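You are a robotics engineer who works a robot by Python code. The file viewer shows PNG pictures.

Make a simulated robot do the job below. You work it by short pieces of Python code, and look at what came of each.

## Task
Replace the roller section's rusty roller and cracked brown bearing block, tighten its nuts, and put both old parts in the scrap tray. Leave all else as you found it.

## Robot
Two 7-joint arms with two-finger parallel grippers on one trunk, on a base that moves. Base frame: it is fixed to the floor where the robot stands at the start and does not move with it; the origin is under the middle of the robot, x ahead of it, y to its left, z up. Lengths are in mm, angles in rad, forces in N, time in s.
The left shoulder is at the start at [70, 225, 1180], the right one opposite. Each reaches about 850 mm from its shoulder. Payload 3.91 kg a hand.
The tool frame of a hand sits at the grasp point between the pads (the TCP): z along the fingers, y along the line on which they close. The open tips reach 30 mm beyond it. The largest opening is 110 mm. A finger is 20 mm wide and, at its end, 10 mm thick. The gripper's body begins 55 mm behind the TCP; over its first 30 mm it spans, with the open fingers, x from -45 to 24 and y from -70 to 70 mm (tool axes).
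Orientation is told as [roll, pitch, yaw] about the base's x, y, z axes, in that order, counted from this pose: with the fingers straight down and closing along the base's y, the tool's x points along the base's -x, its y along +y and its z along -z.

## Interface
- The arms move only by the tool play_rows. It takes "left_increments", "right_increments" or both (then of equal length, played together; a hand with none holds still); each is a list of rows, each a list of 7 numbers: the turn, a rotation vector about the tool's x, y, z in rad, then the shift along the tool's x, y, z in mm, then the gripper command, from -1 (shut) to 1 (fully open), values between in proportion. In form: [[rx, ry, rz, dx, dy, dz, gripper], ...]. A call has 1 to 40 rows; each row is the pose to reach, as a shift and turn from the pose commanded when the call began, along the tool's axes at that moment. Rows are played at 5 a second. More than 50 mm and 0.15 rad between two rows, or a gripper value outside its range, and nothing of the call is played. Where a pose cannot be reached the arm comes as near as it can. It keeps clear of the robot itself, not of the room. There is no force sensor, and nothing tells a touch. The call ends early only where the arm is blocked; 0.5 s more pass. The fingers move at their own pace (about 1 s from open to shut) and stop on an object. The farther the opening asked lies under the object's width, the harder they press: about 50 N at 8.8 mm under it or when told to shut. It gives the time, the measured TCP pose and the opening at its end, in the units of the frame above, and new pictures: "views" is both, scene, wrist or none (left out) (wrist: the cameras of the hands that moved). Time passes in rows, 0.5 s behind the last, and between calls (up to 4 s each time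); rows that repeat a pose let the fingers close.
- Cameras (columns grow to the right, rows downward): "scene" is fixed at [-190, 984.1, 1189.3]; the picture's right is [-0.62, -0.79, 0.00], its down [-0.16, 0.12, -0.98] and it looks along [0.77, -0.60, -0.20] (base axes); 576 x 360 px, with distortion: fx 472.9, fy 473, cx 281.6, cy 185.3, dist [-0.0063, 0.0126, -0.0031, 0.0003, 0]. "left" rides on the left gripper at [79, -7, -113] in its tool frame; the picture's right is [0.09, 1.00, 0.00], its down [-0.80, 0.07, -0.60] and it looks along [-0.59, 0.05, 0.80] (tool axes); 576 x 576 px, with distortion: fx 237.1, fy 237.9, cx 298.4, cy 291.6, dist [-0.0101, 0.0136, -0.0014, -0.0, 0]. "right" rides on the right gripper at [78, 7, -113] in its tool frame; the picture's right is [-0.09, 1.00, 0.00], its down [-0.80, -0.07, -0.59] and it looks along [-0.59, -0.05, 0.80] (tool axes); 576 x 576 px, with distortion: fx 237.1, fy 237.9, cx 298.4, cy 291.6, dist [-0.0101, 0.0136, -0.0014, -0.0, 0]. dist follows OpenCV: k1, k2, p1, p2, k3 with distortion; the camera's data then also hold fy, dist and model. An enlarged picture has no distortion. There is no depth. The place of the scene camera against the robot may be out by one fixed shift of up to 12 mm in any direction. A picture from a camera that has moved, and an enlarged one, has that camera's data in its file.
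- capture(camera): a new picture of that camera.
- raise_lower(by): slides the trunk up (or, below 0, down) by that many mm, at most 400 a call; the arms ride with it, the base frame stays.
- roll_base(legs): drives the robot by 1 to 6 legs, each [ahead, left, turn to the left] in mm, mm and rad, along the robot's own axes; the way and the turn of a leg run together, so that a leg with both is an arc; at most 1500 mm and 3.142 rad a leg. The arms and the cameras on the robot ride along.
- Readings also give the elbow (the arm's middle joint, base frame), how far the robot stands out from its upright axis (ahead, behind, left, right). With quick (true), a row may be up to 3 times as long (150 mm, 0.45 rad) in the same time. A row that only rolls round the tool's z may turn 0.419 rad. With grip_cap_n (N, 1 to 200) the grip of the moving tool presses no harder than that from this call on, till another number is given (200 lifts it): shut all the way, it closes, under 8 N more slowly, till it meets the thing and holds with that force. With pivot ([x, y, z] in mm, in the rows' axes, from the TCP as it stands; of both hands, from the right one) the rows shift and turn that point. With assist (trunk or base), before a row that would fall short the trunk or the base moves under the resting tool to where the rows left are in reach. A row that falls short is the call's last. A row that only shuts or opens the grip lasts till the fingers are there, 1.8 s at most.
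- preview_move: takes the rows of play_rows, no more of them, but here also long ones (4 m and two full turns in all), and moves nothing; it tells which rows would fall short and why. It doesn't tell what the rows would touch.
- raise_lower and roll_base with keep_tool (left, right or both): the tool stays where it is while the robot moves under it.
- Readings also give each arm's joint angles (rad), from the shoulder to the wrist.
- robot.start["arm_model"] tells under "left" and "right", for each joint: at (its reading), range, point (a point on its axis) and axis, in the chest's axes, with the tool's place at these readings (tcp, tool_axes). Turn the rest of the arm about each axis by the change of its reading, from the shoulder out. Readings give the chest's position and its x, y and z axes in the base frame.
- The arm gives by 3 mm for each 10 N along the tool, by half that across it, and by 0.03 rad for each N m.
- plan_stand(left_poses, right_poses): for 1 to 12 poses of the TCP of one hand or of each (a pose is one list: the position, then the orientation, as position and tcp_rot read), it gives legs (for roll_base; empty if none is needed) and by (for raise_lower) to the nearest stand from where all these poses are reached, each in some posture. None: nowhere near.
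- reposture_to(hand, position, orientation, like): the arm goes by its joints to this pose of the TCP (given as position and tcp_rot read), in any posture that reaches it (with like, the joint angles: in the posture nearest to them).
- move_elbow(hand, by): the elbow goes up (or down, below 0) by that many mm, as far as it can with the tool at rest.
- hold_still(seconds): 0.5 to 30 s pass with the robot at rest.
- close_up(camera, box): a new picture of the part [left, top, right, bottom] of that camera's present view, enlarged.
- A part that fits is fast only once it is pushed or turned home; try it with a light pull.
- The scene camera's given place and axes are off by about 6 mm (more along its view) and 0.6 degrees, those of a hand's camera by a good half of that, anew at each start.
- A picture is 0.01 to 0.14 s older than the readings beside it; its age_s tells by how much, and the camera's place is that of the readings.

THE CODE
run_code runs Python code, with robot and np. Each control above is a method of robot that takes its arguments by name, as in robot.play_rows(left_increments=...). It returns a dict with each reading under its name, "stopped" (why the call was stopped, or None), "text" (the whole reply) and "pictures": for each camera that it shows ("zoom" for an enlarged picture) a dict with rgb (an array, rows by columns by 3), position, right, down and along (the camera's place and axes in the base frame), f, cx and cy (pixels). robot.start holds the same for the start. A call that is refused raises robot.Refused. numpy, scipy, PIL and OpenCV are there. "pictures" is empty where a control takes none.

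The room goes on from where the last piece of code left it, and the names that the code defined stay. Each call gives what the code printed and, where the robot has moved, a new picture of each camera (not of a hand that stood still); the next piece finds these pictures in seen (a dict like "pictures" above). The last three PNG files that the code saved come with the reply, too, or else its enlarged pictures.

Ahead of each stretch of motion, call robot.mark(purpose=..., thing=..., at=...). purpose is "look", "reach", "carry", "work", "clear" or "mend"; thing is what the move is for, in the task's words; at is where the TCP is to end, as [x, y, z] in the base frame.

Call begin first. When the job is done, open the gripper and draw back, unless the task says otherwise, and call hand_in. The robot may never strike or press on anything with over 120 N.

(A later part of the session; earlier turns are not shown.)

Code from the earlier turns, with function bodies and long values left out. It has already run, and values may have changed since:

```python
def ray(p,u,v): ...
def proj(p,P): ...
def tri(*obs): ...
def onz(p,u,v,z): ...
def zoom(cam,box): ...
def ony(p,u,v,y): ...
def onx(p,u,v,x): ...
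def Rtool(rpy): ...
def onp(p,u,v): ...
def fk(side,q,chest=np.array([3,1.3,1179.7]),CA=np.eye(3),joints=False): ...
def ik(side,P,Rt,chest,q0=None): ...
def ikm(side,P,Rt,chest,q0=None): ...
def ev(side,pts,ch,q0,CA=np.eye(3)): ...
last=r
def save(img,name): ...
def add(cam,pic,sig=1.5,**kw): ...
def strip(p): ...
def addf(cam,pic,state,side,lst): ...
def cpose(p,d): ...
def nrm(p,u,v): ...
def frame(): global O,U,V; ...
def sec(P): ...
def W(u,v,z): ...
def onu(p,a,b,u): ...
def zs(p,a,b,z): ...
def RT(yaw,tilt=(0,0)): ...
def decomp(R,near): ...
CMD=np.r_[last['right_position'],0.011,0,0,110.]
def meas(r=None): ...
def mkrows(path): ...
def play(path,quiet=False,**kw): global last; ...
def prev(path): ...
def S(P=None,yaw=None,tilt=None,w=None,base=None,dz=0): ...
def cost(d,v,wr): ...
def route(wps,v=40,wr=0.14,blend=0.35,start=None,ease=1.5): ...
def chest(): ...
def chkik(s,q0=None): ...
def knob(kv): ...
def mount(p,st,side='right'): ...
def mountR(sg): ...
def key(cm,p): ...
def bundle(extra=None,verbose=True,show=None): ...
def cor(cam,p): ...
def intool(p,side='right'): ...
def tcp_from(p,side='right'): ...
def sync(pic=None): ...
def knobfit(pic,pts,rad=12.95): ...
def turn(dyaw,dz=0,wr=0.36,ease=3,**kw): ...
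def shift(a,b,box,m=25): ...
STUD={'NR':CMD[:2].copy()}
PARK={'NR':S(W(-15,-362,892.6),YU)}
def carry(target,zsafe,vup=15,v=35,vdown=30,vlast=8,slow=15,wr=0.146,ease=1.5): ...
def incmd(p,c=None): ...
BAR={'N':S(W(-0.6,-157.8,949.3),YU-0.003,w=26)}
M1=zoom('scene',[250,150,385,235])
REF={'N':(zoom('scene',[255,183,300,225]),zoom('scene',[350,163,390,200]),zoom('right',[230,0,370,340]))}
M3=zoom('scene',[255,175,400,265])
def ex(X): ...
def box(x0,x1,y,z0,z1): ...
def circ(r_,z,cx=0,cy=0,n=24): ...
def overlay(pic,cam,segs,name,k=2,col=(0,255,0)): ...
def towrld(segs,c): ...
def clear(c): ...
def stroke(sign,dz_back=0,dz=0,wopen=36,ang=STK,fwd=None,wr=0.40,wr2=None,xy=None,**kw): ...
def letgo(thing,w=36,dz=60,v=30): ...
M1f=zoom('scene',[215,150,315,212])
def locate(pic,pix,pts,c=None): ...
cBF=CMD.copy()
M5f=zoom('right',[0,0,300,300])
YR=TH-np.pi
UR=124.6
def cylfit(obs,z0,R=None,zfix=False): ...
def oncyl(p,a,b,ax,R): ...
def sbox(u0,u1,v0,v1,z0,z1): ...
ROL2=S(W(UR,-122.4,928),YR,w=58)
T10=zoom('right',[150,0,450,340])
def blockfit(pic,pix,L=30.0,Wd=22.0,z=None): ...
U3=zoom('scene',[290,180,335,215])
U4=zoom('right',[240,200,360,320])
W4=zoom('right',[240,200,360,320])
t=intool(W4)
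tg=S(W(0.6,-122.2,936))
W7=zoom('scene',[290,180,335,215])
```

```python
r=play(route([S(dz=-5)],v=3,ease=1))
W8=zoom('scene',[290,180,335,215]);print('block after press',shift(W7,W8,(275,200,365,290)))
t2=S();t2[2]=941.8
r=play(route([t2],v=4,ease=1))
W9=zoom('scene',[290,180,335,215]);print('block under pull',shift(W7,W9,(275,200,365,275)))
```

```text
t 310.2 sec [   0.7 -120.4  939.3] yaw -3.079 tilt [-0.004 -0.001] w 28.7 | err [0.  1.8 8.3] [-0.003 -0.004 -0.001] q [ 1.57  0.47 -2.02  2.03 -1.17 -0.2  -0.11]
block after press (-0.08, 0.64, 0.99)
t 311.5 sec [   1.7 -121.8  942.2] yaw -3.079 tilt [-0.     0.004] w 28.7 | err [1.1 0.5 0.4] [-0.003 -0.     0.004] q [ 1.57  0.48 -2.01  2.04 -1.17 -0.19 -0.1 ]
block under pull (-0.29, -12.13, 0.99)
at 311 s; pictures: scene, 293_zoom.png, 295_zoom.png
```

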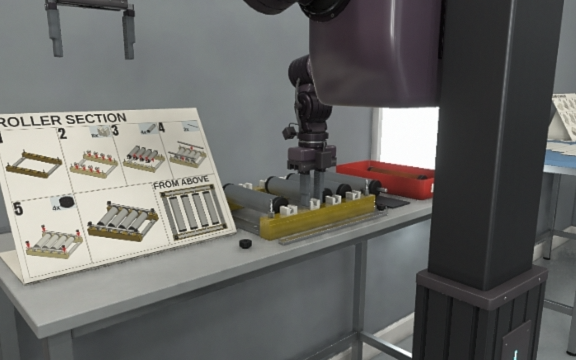

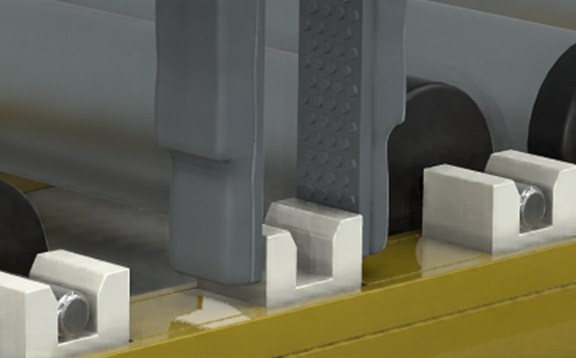

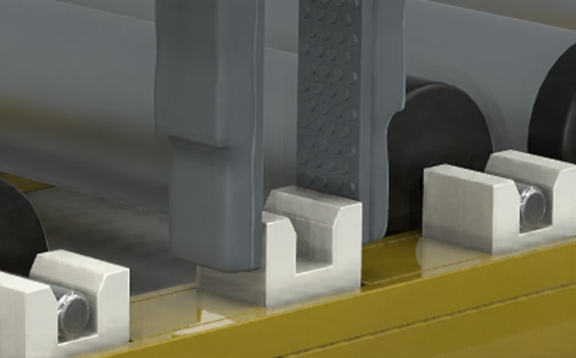

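```python
t2=S();t2[2]=936.5
r=play(route([t2],v=3,ease=1))
letgo('new bearing block',44,45)
W9=zoom('scene',[290,180,335,215]);print('block seated vs before',shift(W7,W9,(275,200,365,290)))
SP2=S(W(155.0,-433.0,910),YR,w=60)
robot.mark(purpose='reach',thing='roller on the cradle',at=list(SP2[:3]))
a_=S(w=50);a_[2]=990
b_=S(base=SP2);b_[2]=985
r=play(route([a_,b_,S(base=SP2,dz=50)],v=[15,38,22]))
T2=zoom('right',[150,0,450,300])
```

```text
t 312.2 sec [   1.3 -121.8  937.9] yaw -3.079 tilt [-0.002  0.004] w 28.7 | err [0.7 0.4 1.4] [-0.003 -0.002  0.004] q [ 1.57  0.48 -2.02  2.03 -1.17 -0.2  -0.1 ]
block seated vs before (-0.92, -1.43, 0.87)
t 317.7 sec [ 155.2 -432.2  961.5] yaw -3.077 tilt [0.006 0.001] w 59.5 | err [0.2 0.8 1.5] [-0.001  0.006  0.001] q [ 1.71  0.95 -2.15  1.41 -1.12  0.16 -1.15]
at 318 s; pictures: scene, right, 299_zoom.png, 301_zoom.png
```

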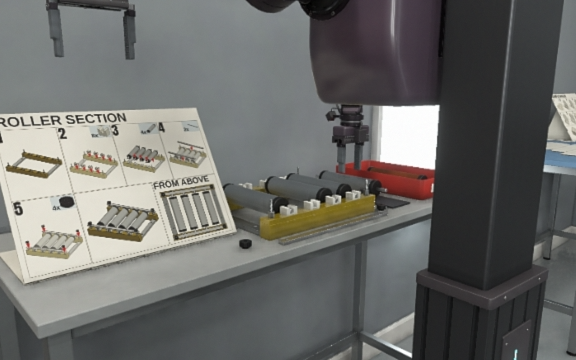

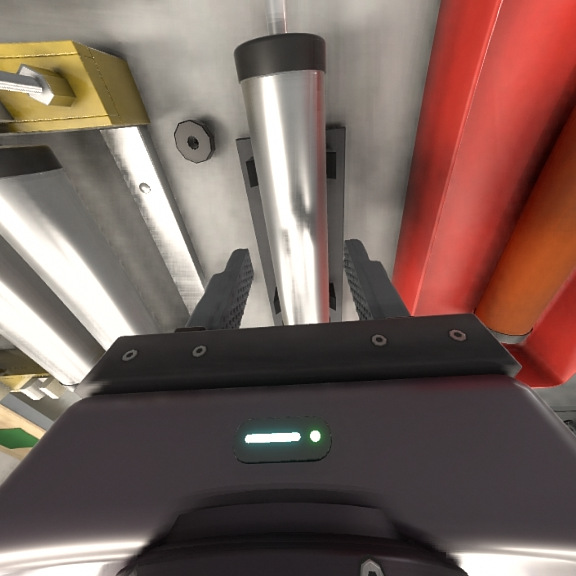

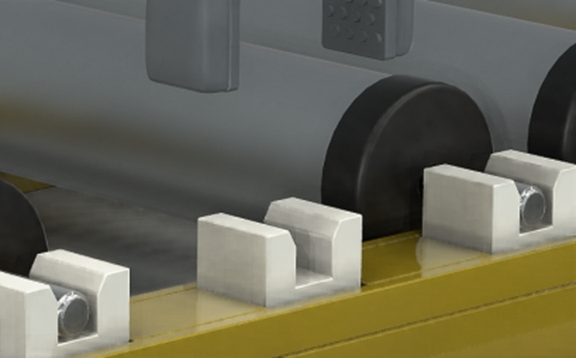

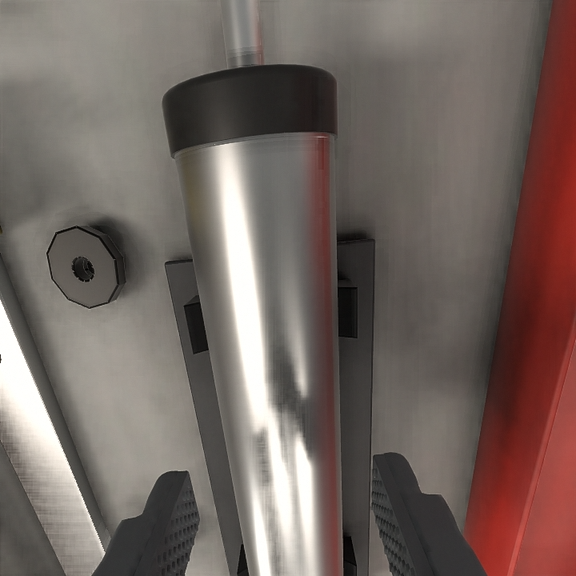

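```python
r=play(route([S(base=SP2,dz=18),SP2],v=[22,14])+[S(base=SP2,w=0)])
T8=zoom('right',[150,0,450,340]);print('vs first grip',shift(T10,T8,(120,50,352,125)))
robot.mark(purpose='carry',thing='good roller',at=list(ROL2[:3]))
up=S();up[2]=995
ov=S(base=ROL2,w=0);ov[2]=995
hv=S(base=ROL2,w=0,dz=18)
r=play(route([S(dz=12),up,ov,hv],v=[10,25,34,18]))
T9=zoom('right',[150,0,450,340]);TA=zoom('scene',[290,180,335,215])
```

```text
t 320.2 sec [ 156.1 -432.3  910.4] yaw -3.078 tilt [ 0.001 -0.003] w 46.6 | err [1.1 0.8 0.4] [-0.002  0.001 -0.003] q [ 1.59  0.9  -2.15  1.33 -1.02  0.14 -1.16]
vs first grip (-0.27, -2.11, 0.87)
t 324.9 sec [ 124.4 -121.8  948. ] yaw -3.078 tilt [ 0.001 -0.001] w 46.6 | err [-0.2  0.6  2. ] [-0.002  0.001 -0.001] q [ 1.56  0.38 -1.95  1.6  -1.18 -0.02 -0.41]
at 325 s; pictures: scene, right, 304_zoom.png, 306_zoom.png, 307_zoom.png
```

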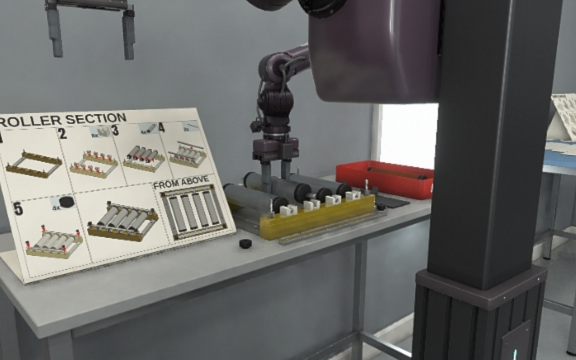

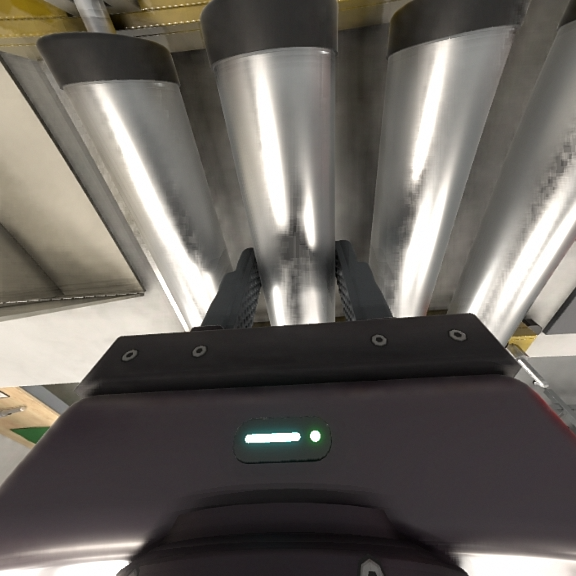

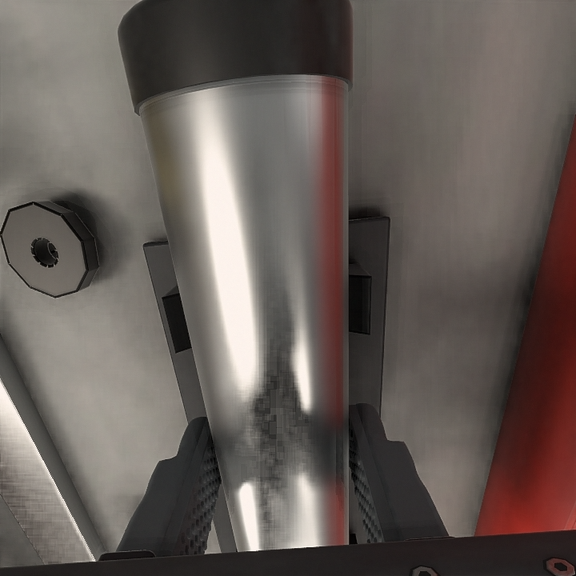

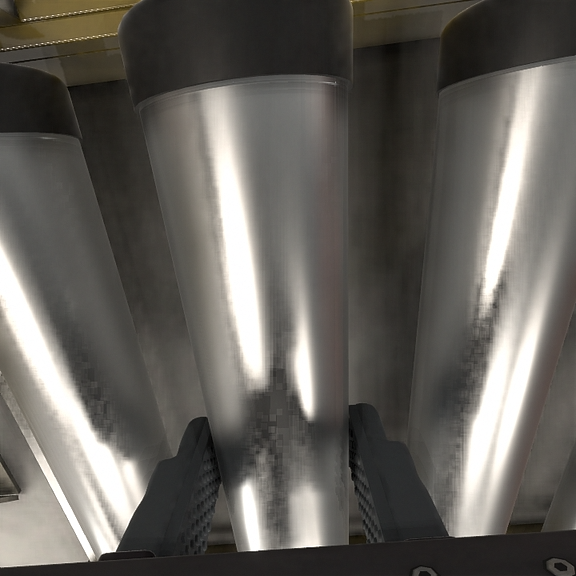

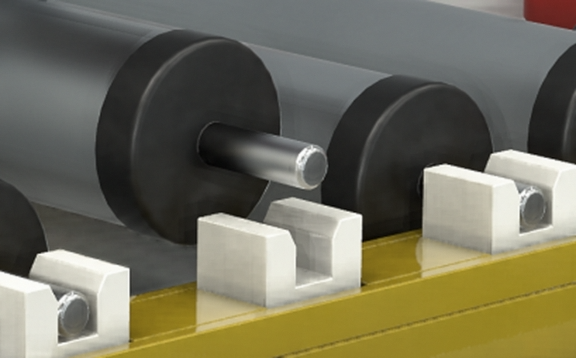

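```python
tg=S(W(UR+0.4,-122.5,925.6),YR,w=0)
r=play(route([S(base=tg,dz=11),tg],v=[7,5]))
TA=zoom('scene',[275,180,350,225]);T9=zoom('right',[0,0,576,340])
```

```text
t 326.1 sec [ 125.8 -122.5  927.3] yaw -3.075 tilt [ 0.    -0.003] w 46.6 | err [0.8 0.1 1.7] [ 0.001  0.    -0.003] q [ 1.52  0.37 -1.97  1.56 -1.15 -0.04 -0.44]
at 326 s; pictures: scene, right, 310_zoom.png, 311_zoom.png
```

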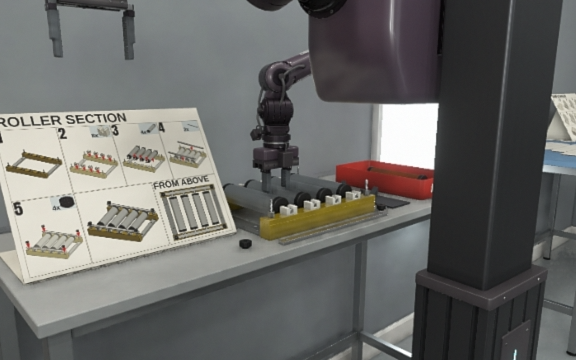

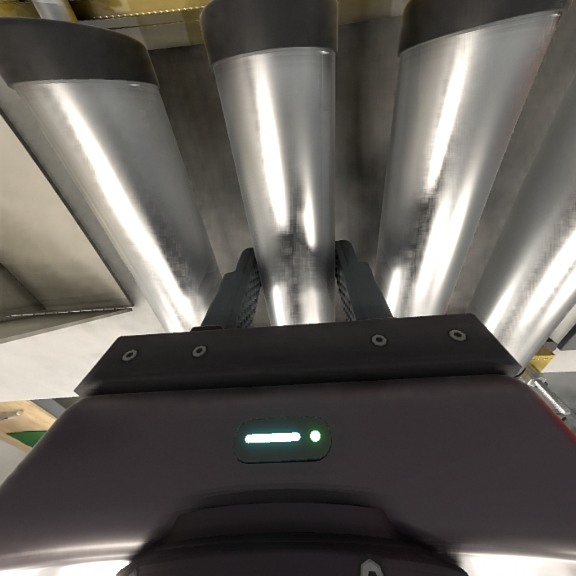

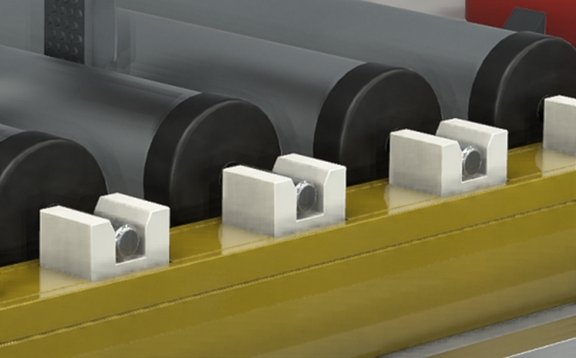

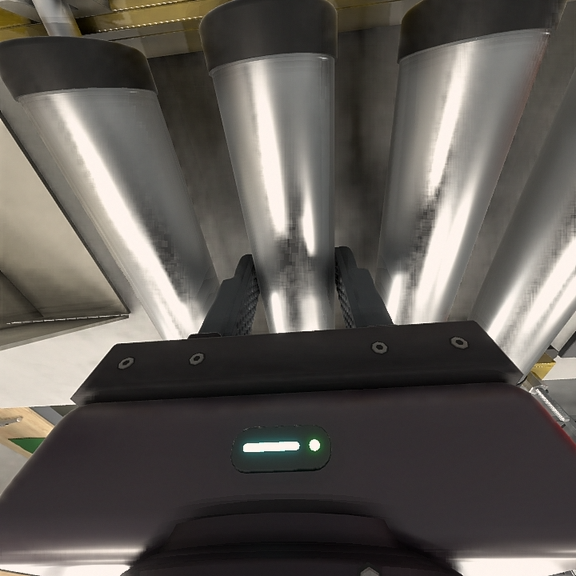

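```python
letgo('good roller',58,50)
print(last['chest position'])
BF=S(base=cBF,w=27);BF[2]=890.8
robot.mark(purpose='reach',thing='far bar',at=list(BF[:3]))
a_=S(yaw=CMD[3]+0.1);a_[2]=988
b_=S(base=BF);b_[2]=988
p=route([a_,b_,S(base=BF,dz=50)],v=[15,35,22],wr=0.146);pr=prev(p+[BF])
if 'every row' in pr['text']:
    r=play(p)
    X1=zoom('right',[120,0,370,340])
```

```text
[248.5, 370.9, 1329.9]
every row is in reach
t 332.0 sec [ 299.4 -195.5  942.5] yaw -1.511 tilt [-0.003  0.002] w 27.7 | err [-0.6 -0.6  1.7] [-0.002 -0.003  0.002] q [ 1.52 -0.   -2.32  0.56 -1.06  0.57 -2.46]
at 332 s; pictures: scene, right, 316_zoom.png
```

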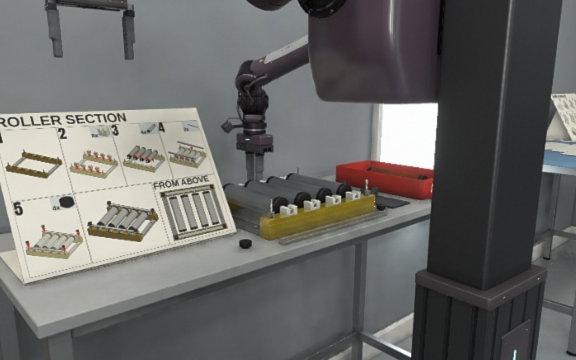

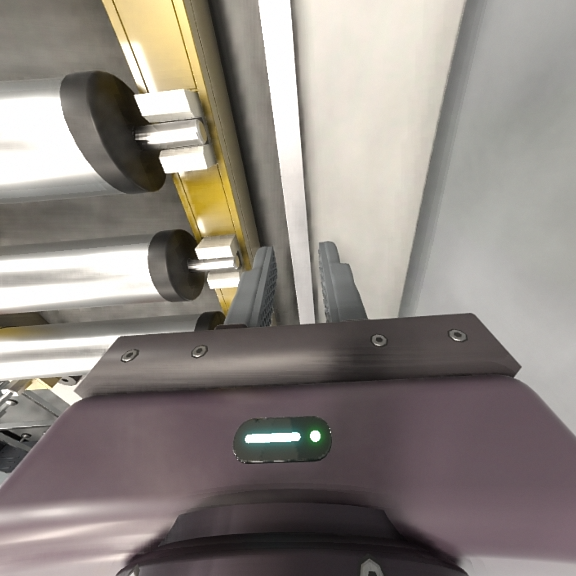

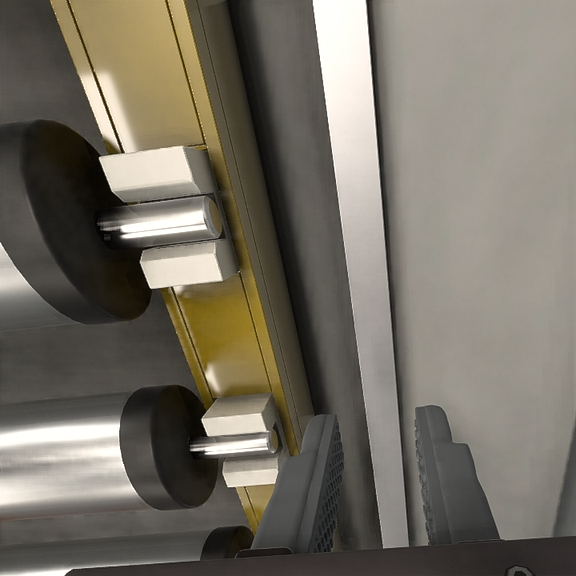

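```python
BF=S(base=BF,P=W(300.4,-194.4,890.6))
r=play(route([S(base=BF,dz=14),BF],v=[20,8])+[S(base=BF,w=0)])
X2=zoom('right',[0,0,300,300]);X3=zoom('right',[230,200,370,340])
def corners(ref,cur,pts,h=14,m=30):
    return [tuple(np.array(q)+shift(ref,cur,(max(0,q[0]-h),max(0,q[1]-h),q[0]+h,q[1]+h),m=m)[:2]) for q in pts]
overlay(M5f,incmd(M5f,cBF),[], 'ov1.png',k=1)
```

```text
t 335.0 sec [ 302.9 -195.4  890.8] yaw -1.511 tilt [ 0.001 -0.003] w 14.9 | err [ 2.5 -0.9  0.2] [-0.002  0.001 -0.003] q [ 1.36 -0.11 -2.5   0.33 -0.93  0.72 -2.4 ]
at 335 s; pictures: scene, right, ov1.png
```

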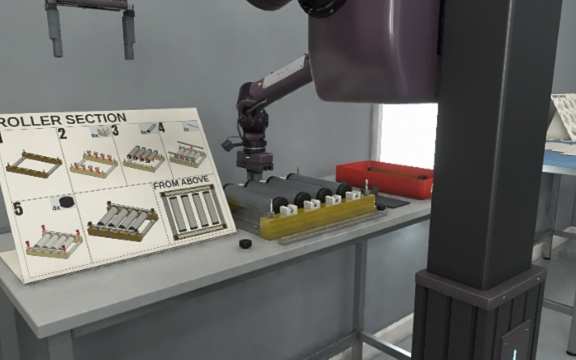

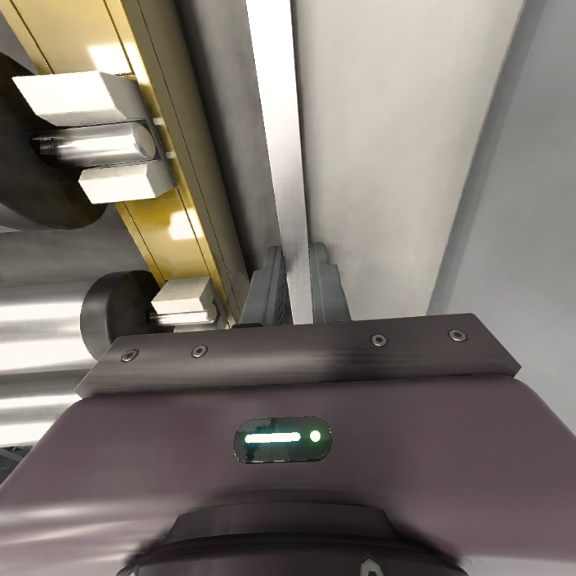

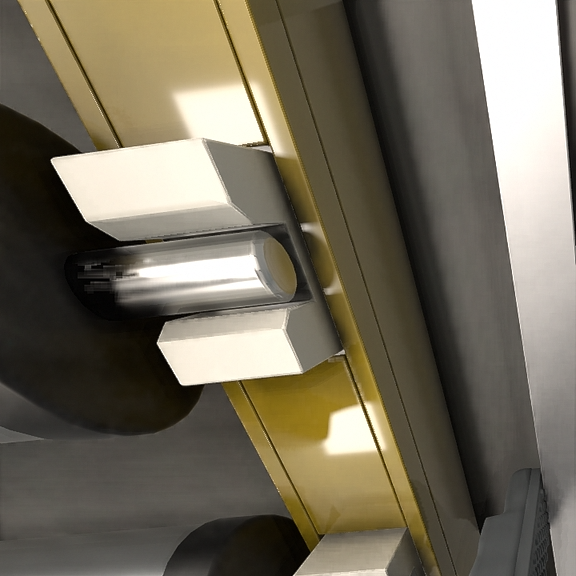

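```python
save(X2['rgb'],'ov1.png')
pts=[(238.7,-106.9,918.3),(260.6,-106.9,918.3),(238.7,-136.8,918.3),(260.6,-136.8,918.3)]
ref=[(51,158),(203,139),(182,386),(303,372)]
a,_=locate(M5f,ref,pts,cBF);print('release',sec(cBF[:3])+a,_)
cur=[(12*1.92+1,77*1.92),(98*1.92,71*1.92),(91*1.92,203*1.92),(156*1.92,195*1.92)]
cur=corners(M5f,X2,ref,m=35);print(cur)
b,_=locate(X2,cur,pts);print('regrip',sec(CMD[:3])+b,_)
```

```text
release [ 300.66 -194.23  892.14] 1.2
[(np.float64(36.34), np.float64(157.99)), (np.float64(192.95), np.float64(139.24)), (np.float64(171.76), np.float64(388.29)), (np.float64(293.86), np.float64(373.97))]
regrip [ 301.61 -194.23  891.07] 1.2
at 335 s; pictures: ov1.png
```

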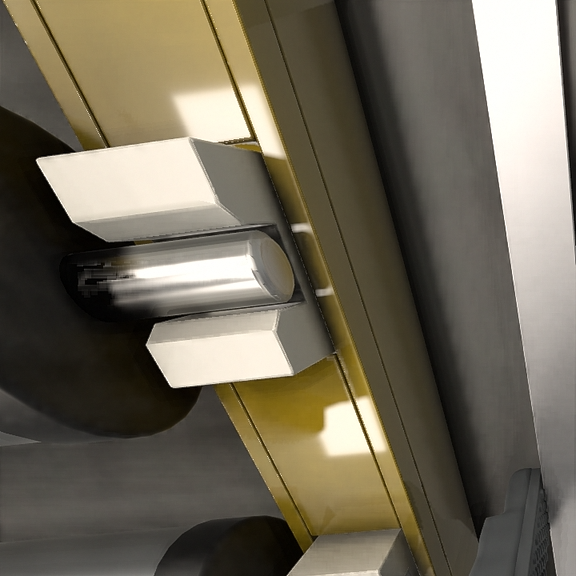

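```python
robot.mark(purpose='carry',thing='far bar',at=list(BAR['F'][:3]))
hv=S(base=BAR['F'],w=0,dz=29);ov=S(base=hv,dz=9)
up=S();up[2]=ov[2]
r=play(route([S(dz=14),up,ov,hv],v=[10,26,20,8]))
Y1=zoom('scene',[215,150,315,212]);Y2=zoom('scene',[280,150,320,185]);Y3=zoom('right',[230,0,370,340])
```

```text
t 338.3 sec [ 250.2 -158.8  978.8] yaw -1.511 tilt [ 0.001 -0.003] w 14.9 | err [ 1.1 -1.   0.5] [-0.002  0.001 -0.003] q [ 1.64  0.2  -2.07  1.05 -1.17  0.3  -2.3 ]
at 338 s; pictures: scene, right, 323_zoom.png, 324_zoom.png, 325_zoom.png
```

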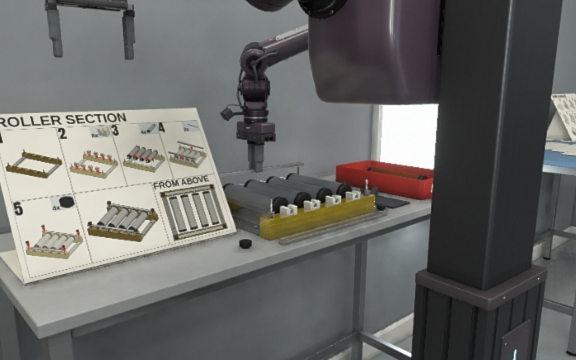

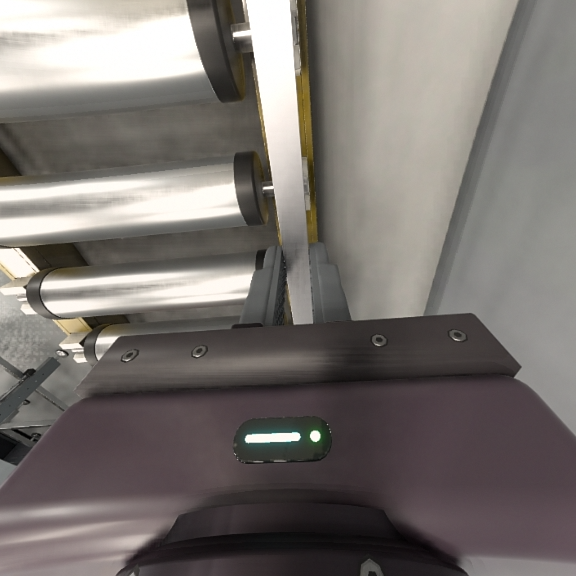

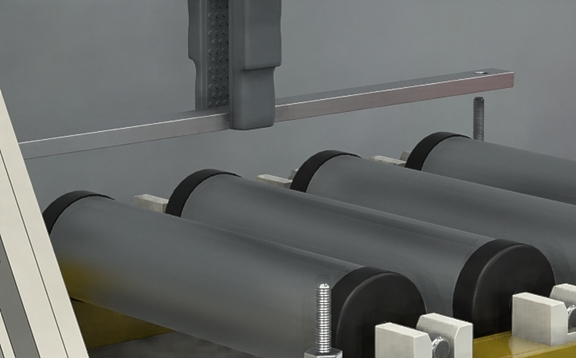

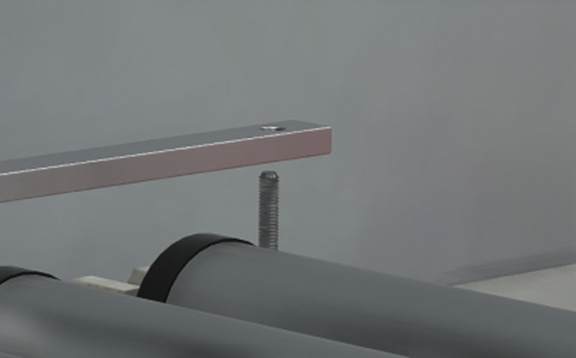

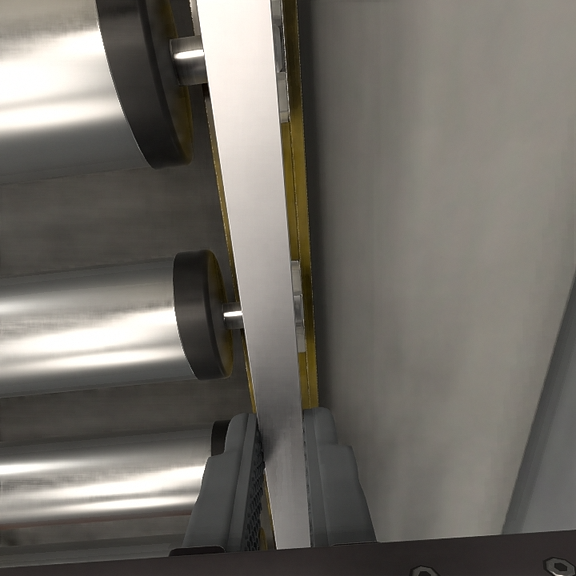

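```python
tg=S(base=BAR['F'],P=W(249.0,-157.2,966),w=0)
r=play(route([S(base=tg,dz=10),tg],v=[2,4],ease=1))
Y1=zoom('scene',[215,150,315,212]);Y3=zoom('right',[230,0,370,340])
```

```text
t 339.6 sec [ 249.5 -157.1  965.4] yaw -1.511 tilt [ 0.    -0.001] w 14.9 | err [ 0.5  0.1 -0.6] [-0.002  0.    -0.001] q [ 1.62  0.18 -2.08  1.03 -1.15  0.29 -2.3 ]
at 340 s; pictures: scene, right, 328_zoom.png, 329_zoom.png
```

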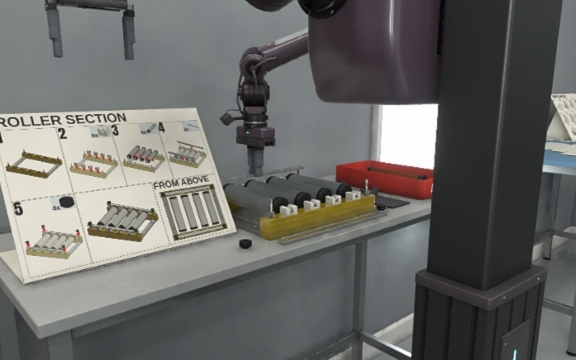

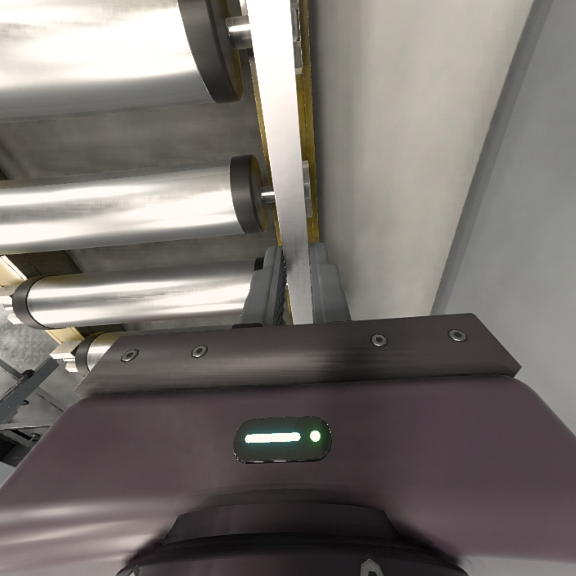

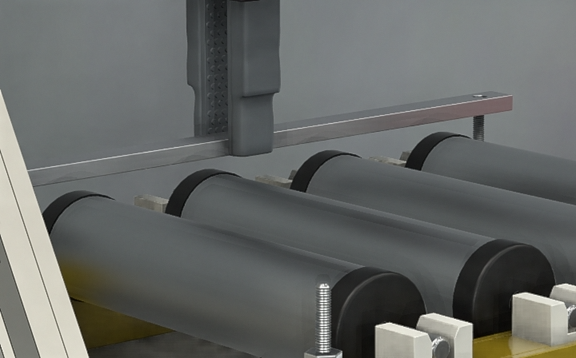

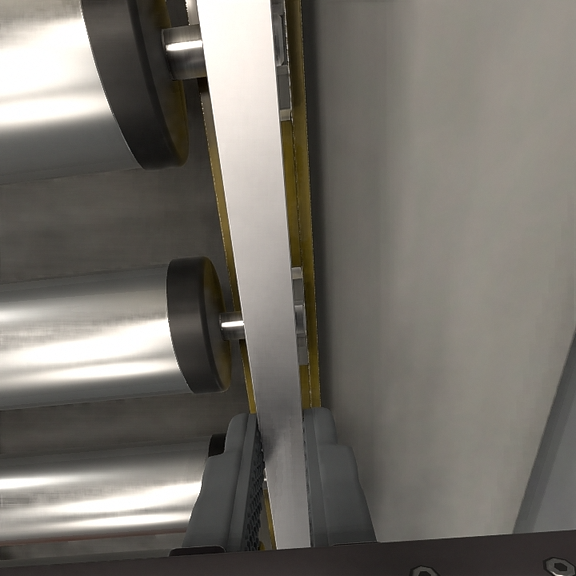

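```python
tg=S(base=BAR['F'],P=W(249.1,-157.5,947),w=0)
r=play(route([tg],v=6,ease=1.2))
Y1=zoom('scene',[215,150,315,212]);Y3=zoom('right',[230,200,370,340])
print('vs before removal: bar end',shift(M1f,Y1,(455,115,520,150)),'fingers',shift(M1f,Y1,(185,60,285,150)))
save(M1f['rgb'],'ov1.png');save(Y1['rgb'],'ov2.png')
```

```text
t 340.9 sec [ 250.6 -157.3  950.4] yaw -1.510 tilt [ 0.001 -0.003] w 14.9 | err [1.4 0.3 3.4] [-0.001  0.001 -0.003] q [ 1.58  0.17 -2.1   0.99 -1.12  0.29 -2.31]
vs before removal: bar end (-0.28, -0.16, 0.77) fingers (-2.17, 0.98, 0.99)
at 341 s; pictures: scene, right, ov1.png, ov2.png
```

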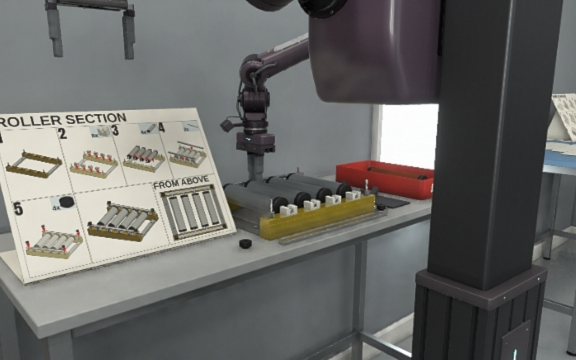

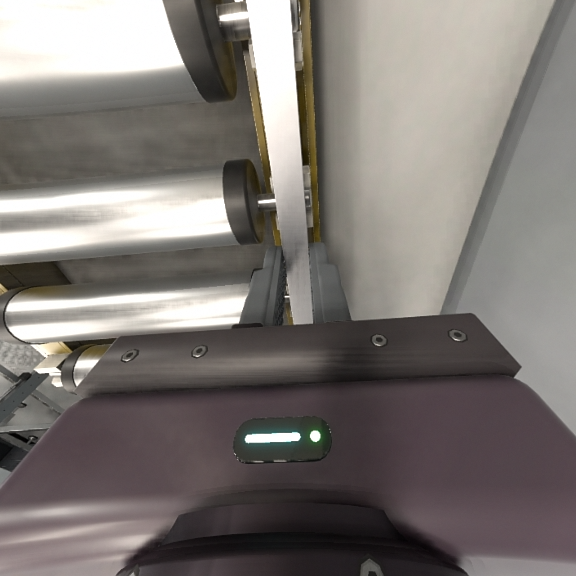

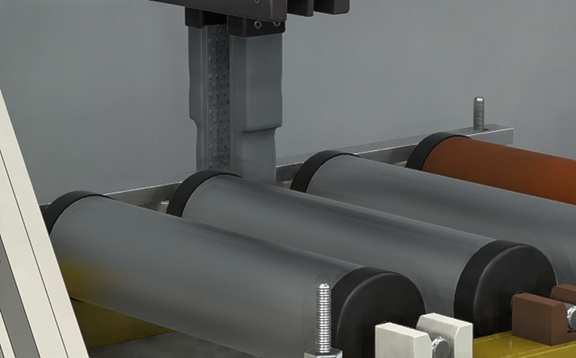

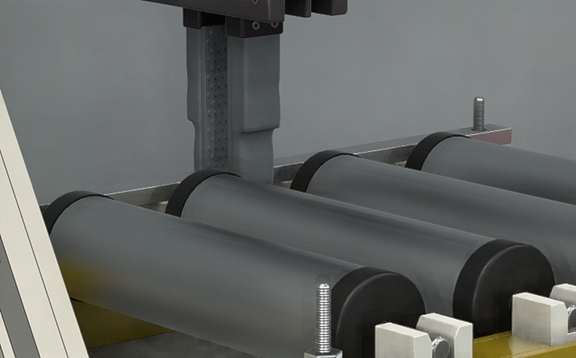

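```python
letgo('far bar',26,30)
BN=S(base=PARK['barN'],w=27)
robot.mark(purpose='reach',thing='near bar',at=list(BN[:3]))
a_=S();a_[2]=990
b_=S(base=BN);b_[2]=985
r=play(route([a_,b_,S(base=BN,dz=16),BN],v=[15,38,26,8])+[S(base=BN,w=0)])
X2=zoom('scene',[255,175,400,265]);X3=zoom('right',[230,200,370,340]);X4=zoom('right',[365,160,495,290])
print('fingers vs set-down',shift(M3,X2,(295,70,375,215)),'bar end',shift(M3,X2,(90,240,160,285)),shift(M3,X2,(470,138,530,165)))
```

```text
t 346.7 sec [ -49.1 -158.   892.5] yaw -1.511 tilt [-0.     0.002] w 15.1 | err [ 0.9 -0.2  0.9] [-0.002 -0.     0.002] q [ 1.48  0.57 -2.17  2.11 -1.03 -0.38 -1.73]
fingers vs set-down (0.4, -0.11, 0.93) bar end (2.34, 1.23, 0.78) (0.16, 1.65, 0.92)
at 347 s; pictures: scene, right, 337_zoom.png, 338_zoom.png, 339_zoom.png
```

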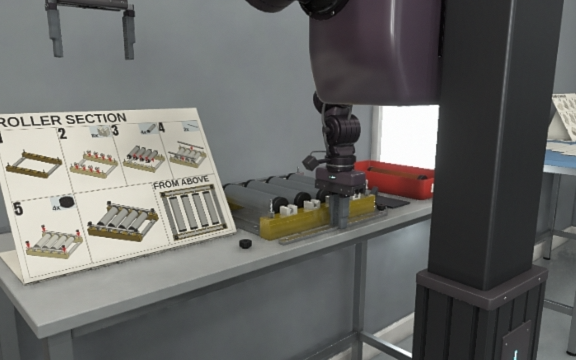

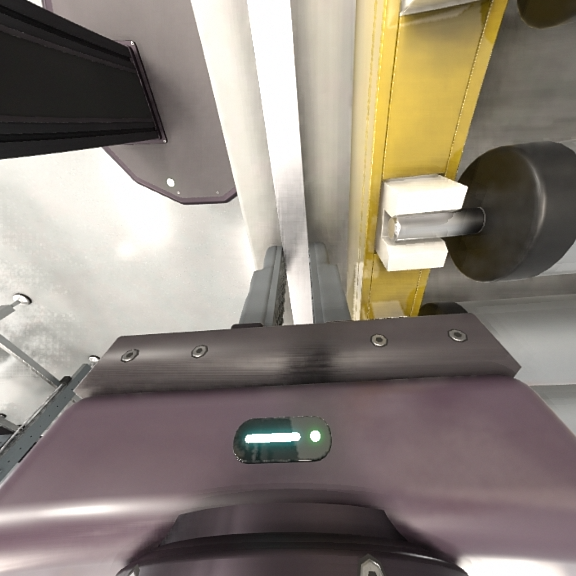

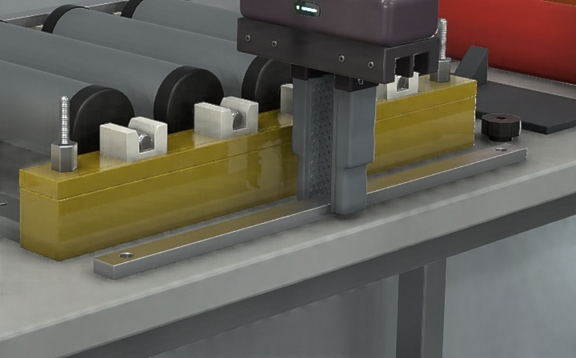

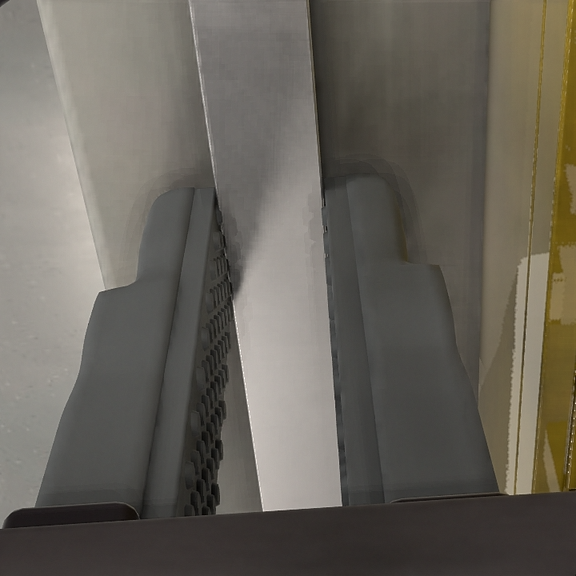

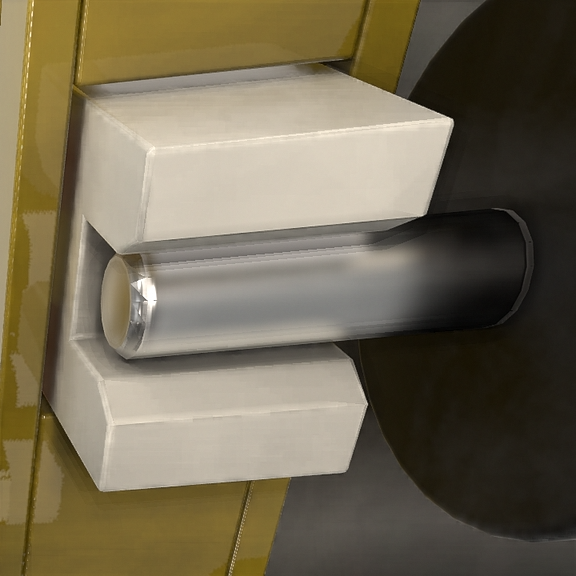

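```python
robot.mark(purpose='carry',thing='near bar',at=list(BAR['N'][:3]))
hv=S(base=BAR['N'],w=0,dz=30);ov=S(base=hv,dz=9)
up=S();up[2]=ov[2]
r=play(route([S(dz=14),up,ov,hv],v=[10,26,20,8]))
Y1=zoom('scene',[255,183,300,225]);Y2=zoom('scene',[350,163,390,200]);Y3=zoom('right',[230,0,370,340])
save(np.hstack([REF['N'][0]['rgb'][:,60:420],Y1['rgb'][:,60:420]]),'ov1.png');save(np.hstack([REF['N'][1]['rgb'][:,100:420],Y2['rgb'][:,100:420]]),'ov2.png')
save(np.hstack([REF['N'][2]['rgb'][:,120:420],Y3['rgb'][:,120:420]]),'ov3.png')
```

```text
t 349.1 sec [  -0.4 -157.7  981.6] yaw -1.511 tilt [0. 0.] w 15.1 | err [0.2 0.1 2.3] [-0.002  0.     0.   ] q [ 1.68  0.62 -2.01  2.16 -1.21 -0.13 -1.7 ]
at 349 s; pictures: scene, right, ov1.png, ov2.png, ov3.png
```

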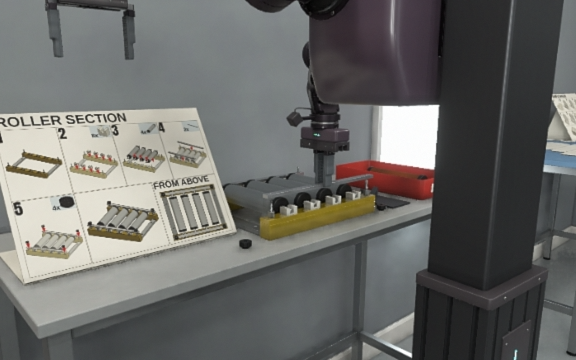

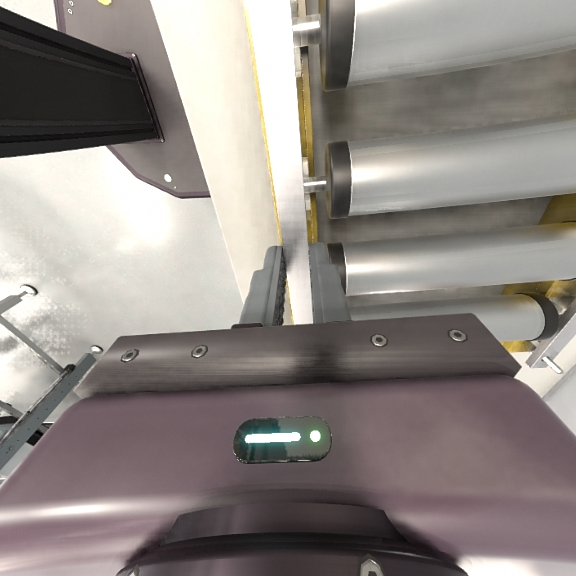

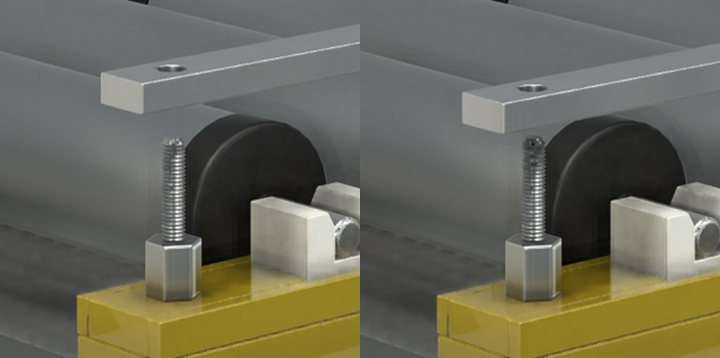

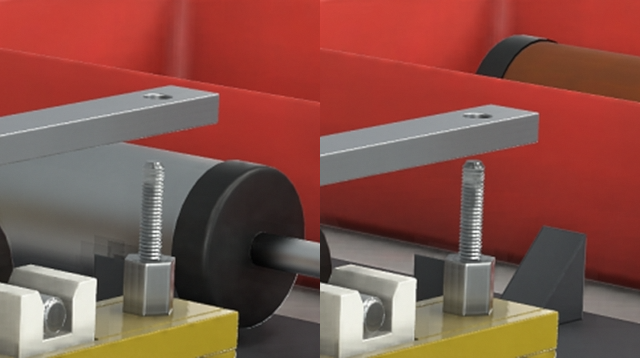

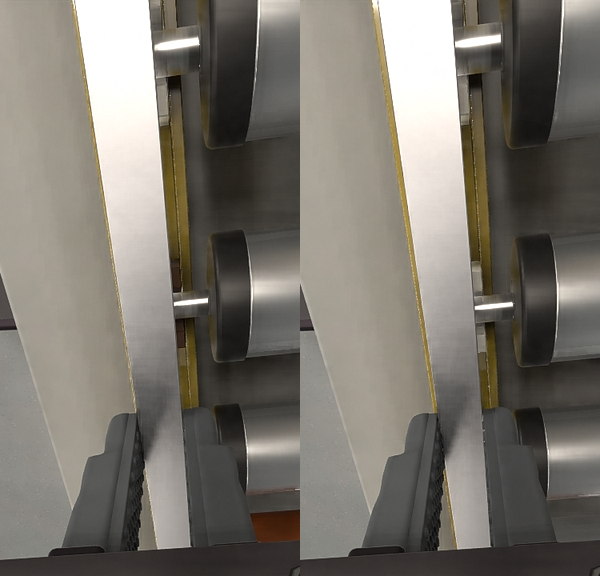

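```python
tg=S(base=BAR['N'],w=0);tg[2]=967
r=play(route([tg],v=4,ease=1))
ok=abs(meas()[2]-967)<3
if ok:
    tg[2]=948.3
    r=play(route([tg],v=6,ease=1.2))
Y1=zoom('scene',[250,150,385,235])
print('bar ends vs before removal',shift(M1,Y1,(55,236,130,265)),shift(M1,Y1,(470,146,525,168)))
```

```text
t 350.4 sec [  -1.9 -158.1  967.5] yaw -1.511 tilt [0. 0.] w 15.1 | err [-1.3 -0.4  0.5] [-0.002  0.     0.   ] q [ 1.65  0.62 -2.03  2.14 -1.19 -0.16 -1.72]
t 351.7 sec [  -0.6 -157.9  952.4] yaw -1.509 tilt [-0.002 -0.002] w 15.1 | err [-0.  -0.1  4.1] [-0.    -0.002 -0.002] q [ 1.61  0.61 -2.04  2.11 -1.16 -0.2  -1.74]
bar ends vs before removal (-0.46, -0.49, 0.93) (-0.01, -0.06, 0.91)
at 352 s; pictures: scene, right, 348_zoom.png
```

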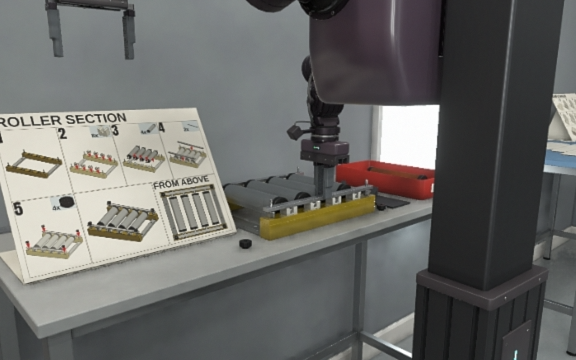

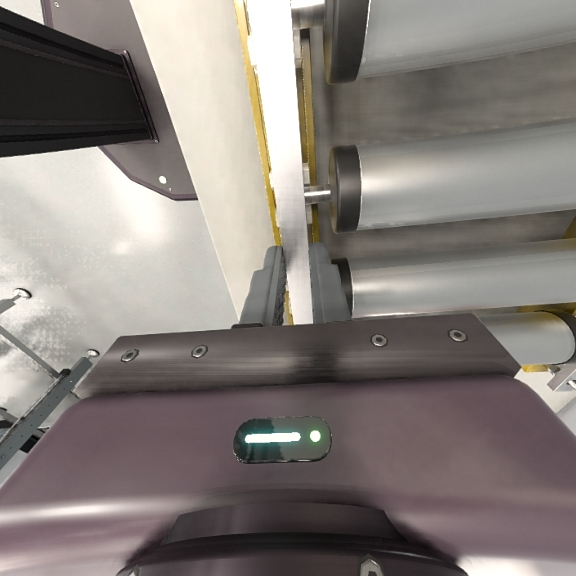

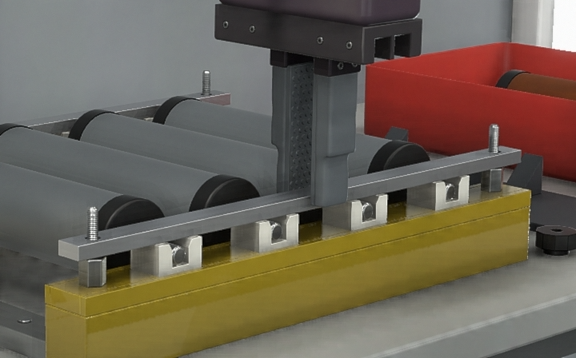

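```python
letgo('near bar',27,32)
NP=S(base=PARK['NR'],w=37)
robot.mark(purpose='reach',thing='near right nut',at=list(NP[:3]))
a_=S();a_[2]=990
b_=S(base=NP);b_[2]=985
r=play(route([a_,b_,S(base=NP,dz=28)],v=[15,36,24]))
G1=zoom('right',[240,200,360,320])
```

```text
t 356.6 sec [ -14.1 -361.5  920.5] yaw -1.508 tilt [-0.001  0.002] w 37.3 | err [ 1.5  0.6 -0.1] [-0.001 -0.001  0.002] q [ 1.64  1.28 -2.19  2.06 -1.06 -0.24 -2.48]
at 357 s; pictures: scene, right, 352_zoom.png
```

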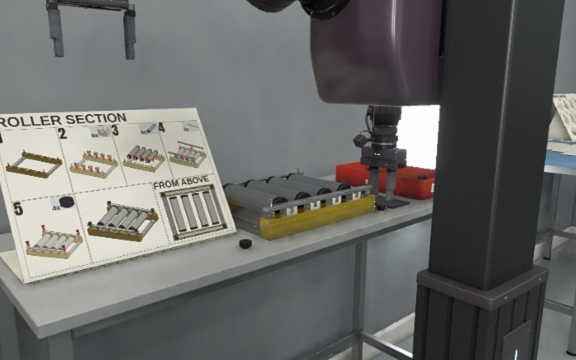

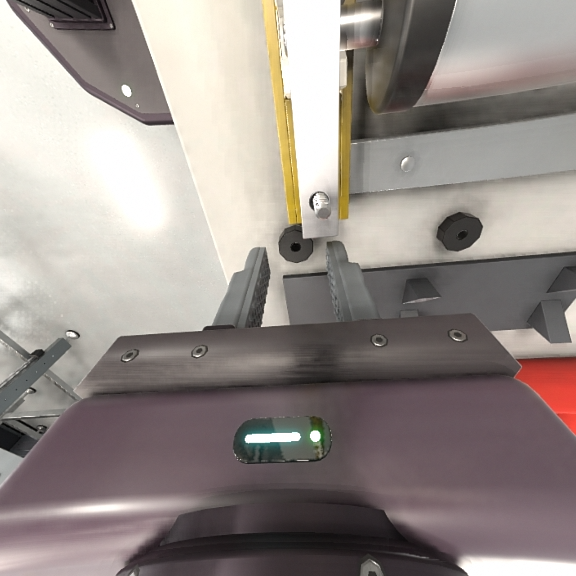

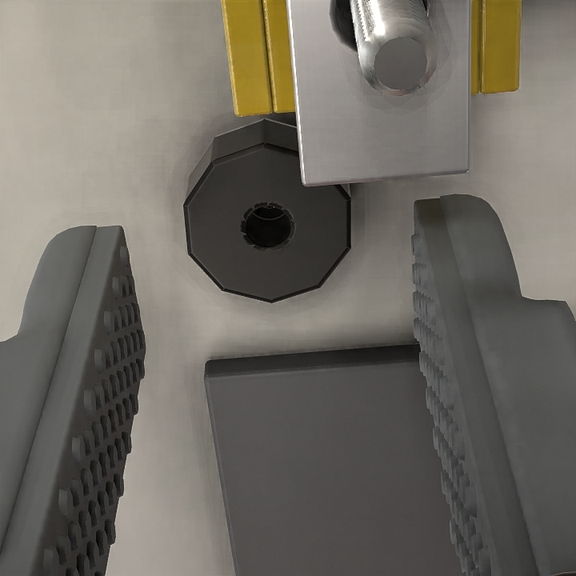

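```python
def nutoff(pic,u,v,h):
    t=onz(intool(pic),u,v,h);return RT(CMD[3])@np.r_[t[0],t[1],0]
off=nutoff(G1,268,226,920.5-875.6);print(off)
g=S(base=NP,P=np.r_[CMD[:2]+off[:2],892.4])
r=play(route([S(base=g,dz=12),g],v=[14,8])+[S(base=g,w=0)])
H0=zoom('right',[240,220,360,340])
robot.mark(purpose='carry',thing='near right nut',at=list(np.r_[STUD['NR'],962]))
up=S();up[2]=990
ov=S(np.r_[STUD['NR'],990],-0.9)
r=play(route([S(dz=15),up,ov,S(base=ov,dz=-10)],v=[15,30,22,8],wr=0.146))
H2=zoom('right',[240,190,360,310]);H3=zoom('scene',[350,160,390,190])
```

```text
[-1.024  0.495  0.   ]
t 358.6 sec [ -16.6 -361.2  892.7] yaw -1.508 tilt [-0.001  0.003] w 23.1 | err [-0.   0.2  0.3] [-0.001 -0.001  0.003] q [ 1.55  1.25 -2.18  2.01 -0.99 -0.26 -2.51]
t 361.1 sec [   0.5 -315.7  981.9] yaw -0.900 tilt [ 0.002 -0.001] w 23.1 | err [0.7 0.1 1.9] [-0.     0.002 -0.001] q [ 1.72  1.2  -2.05  2.18 -1.25 -0.15 -2.86]
at 361 s; pictures: scene, right, 355_zoom.png, 357_zoom.png, 358_zoom.png
```

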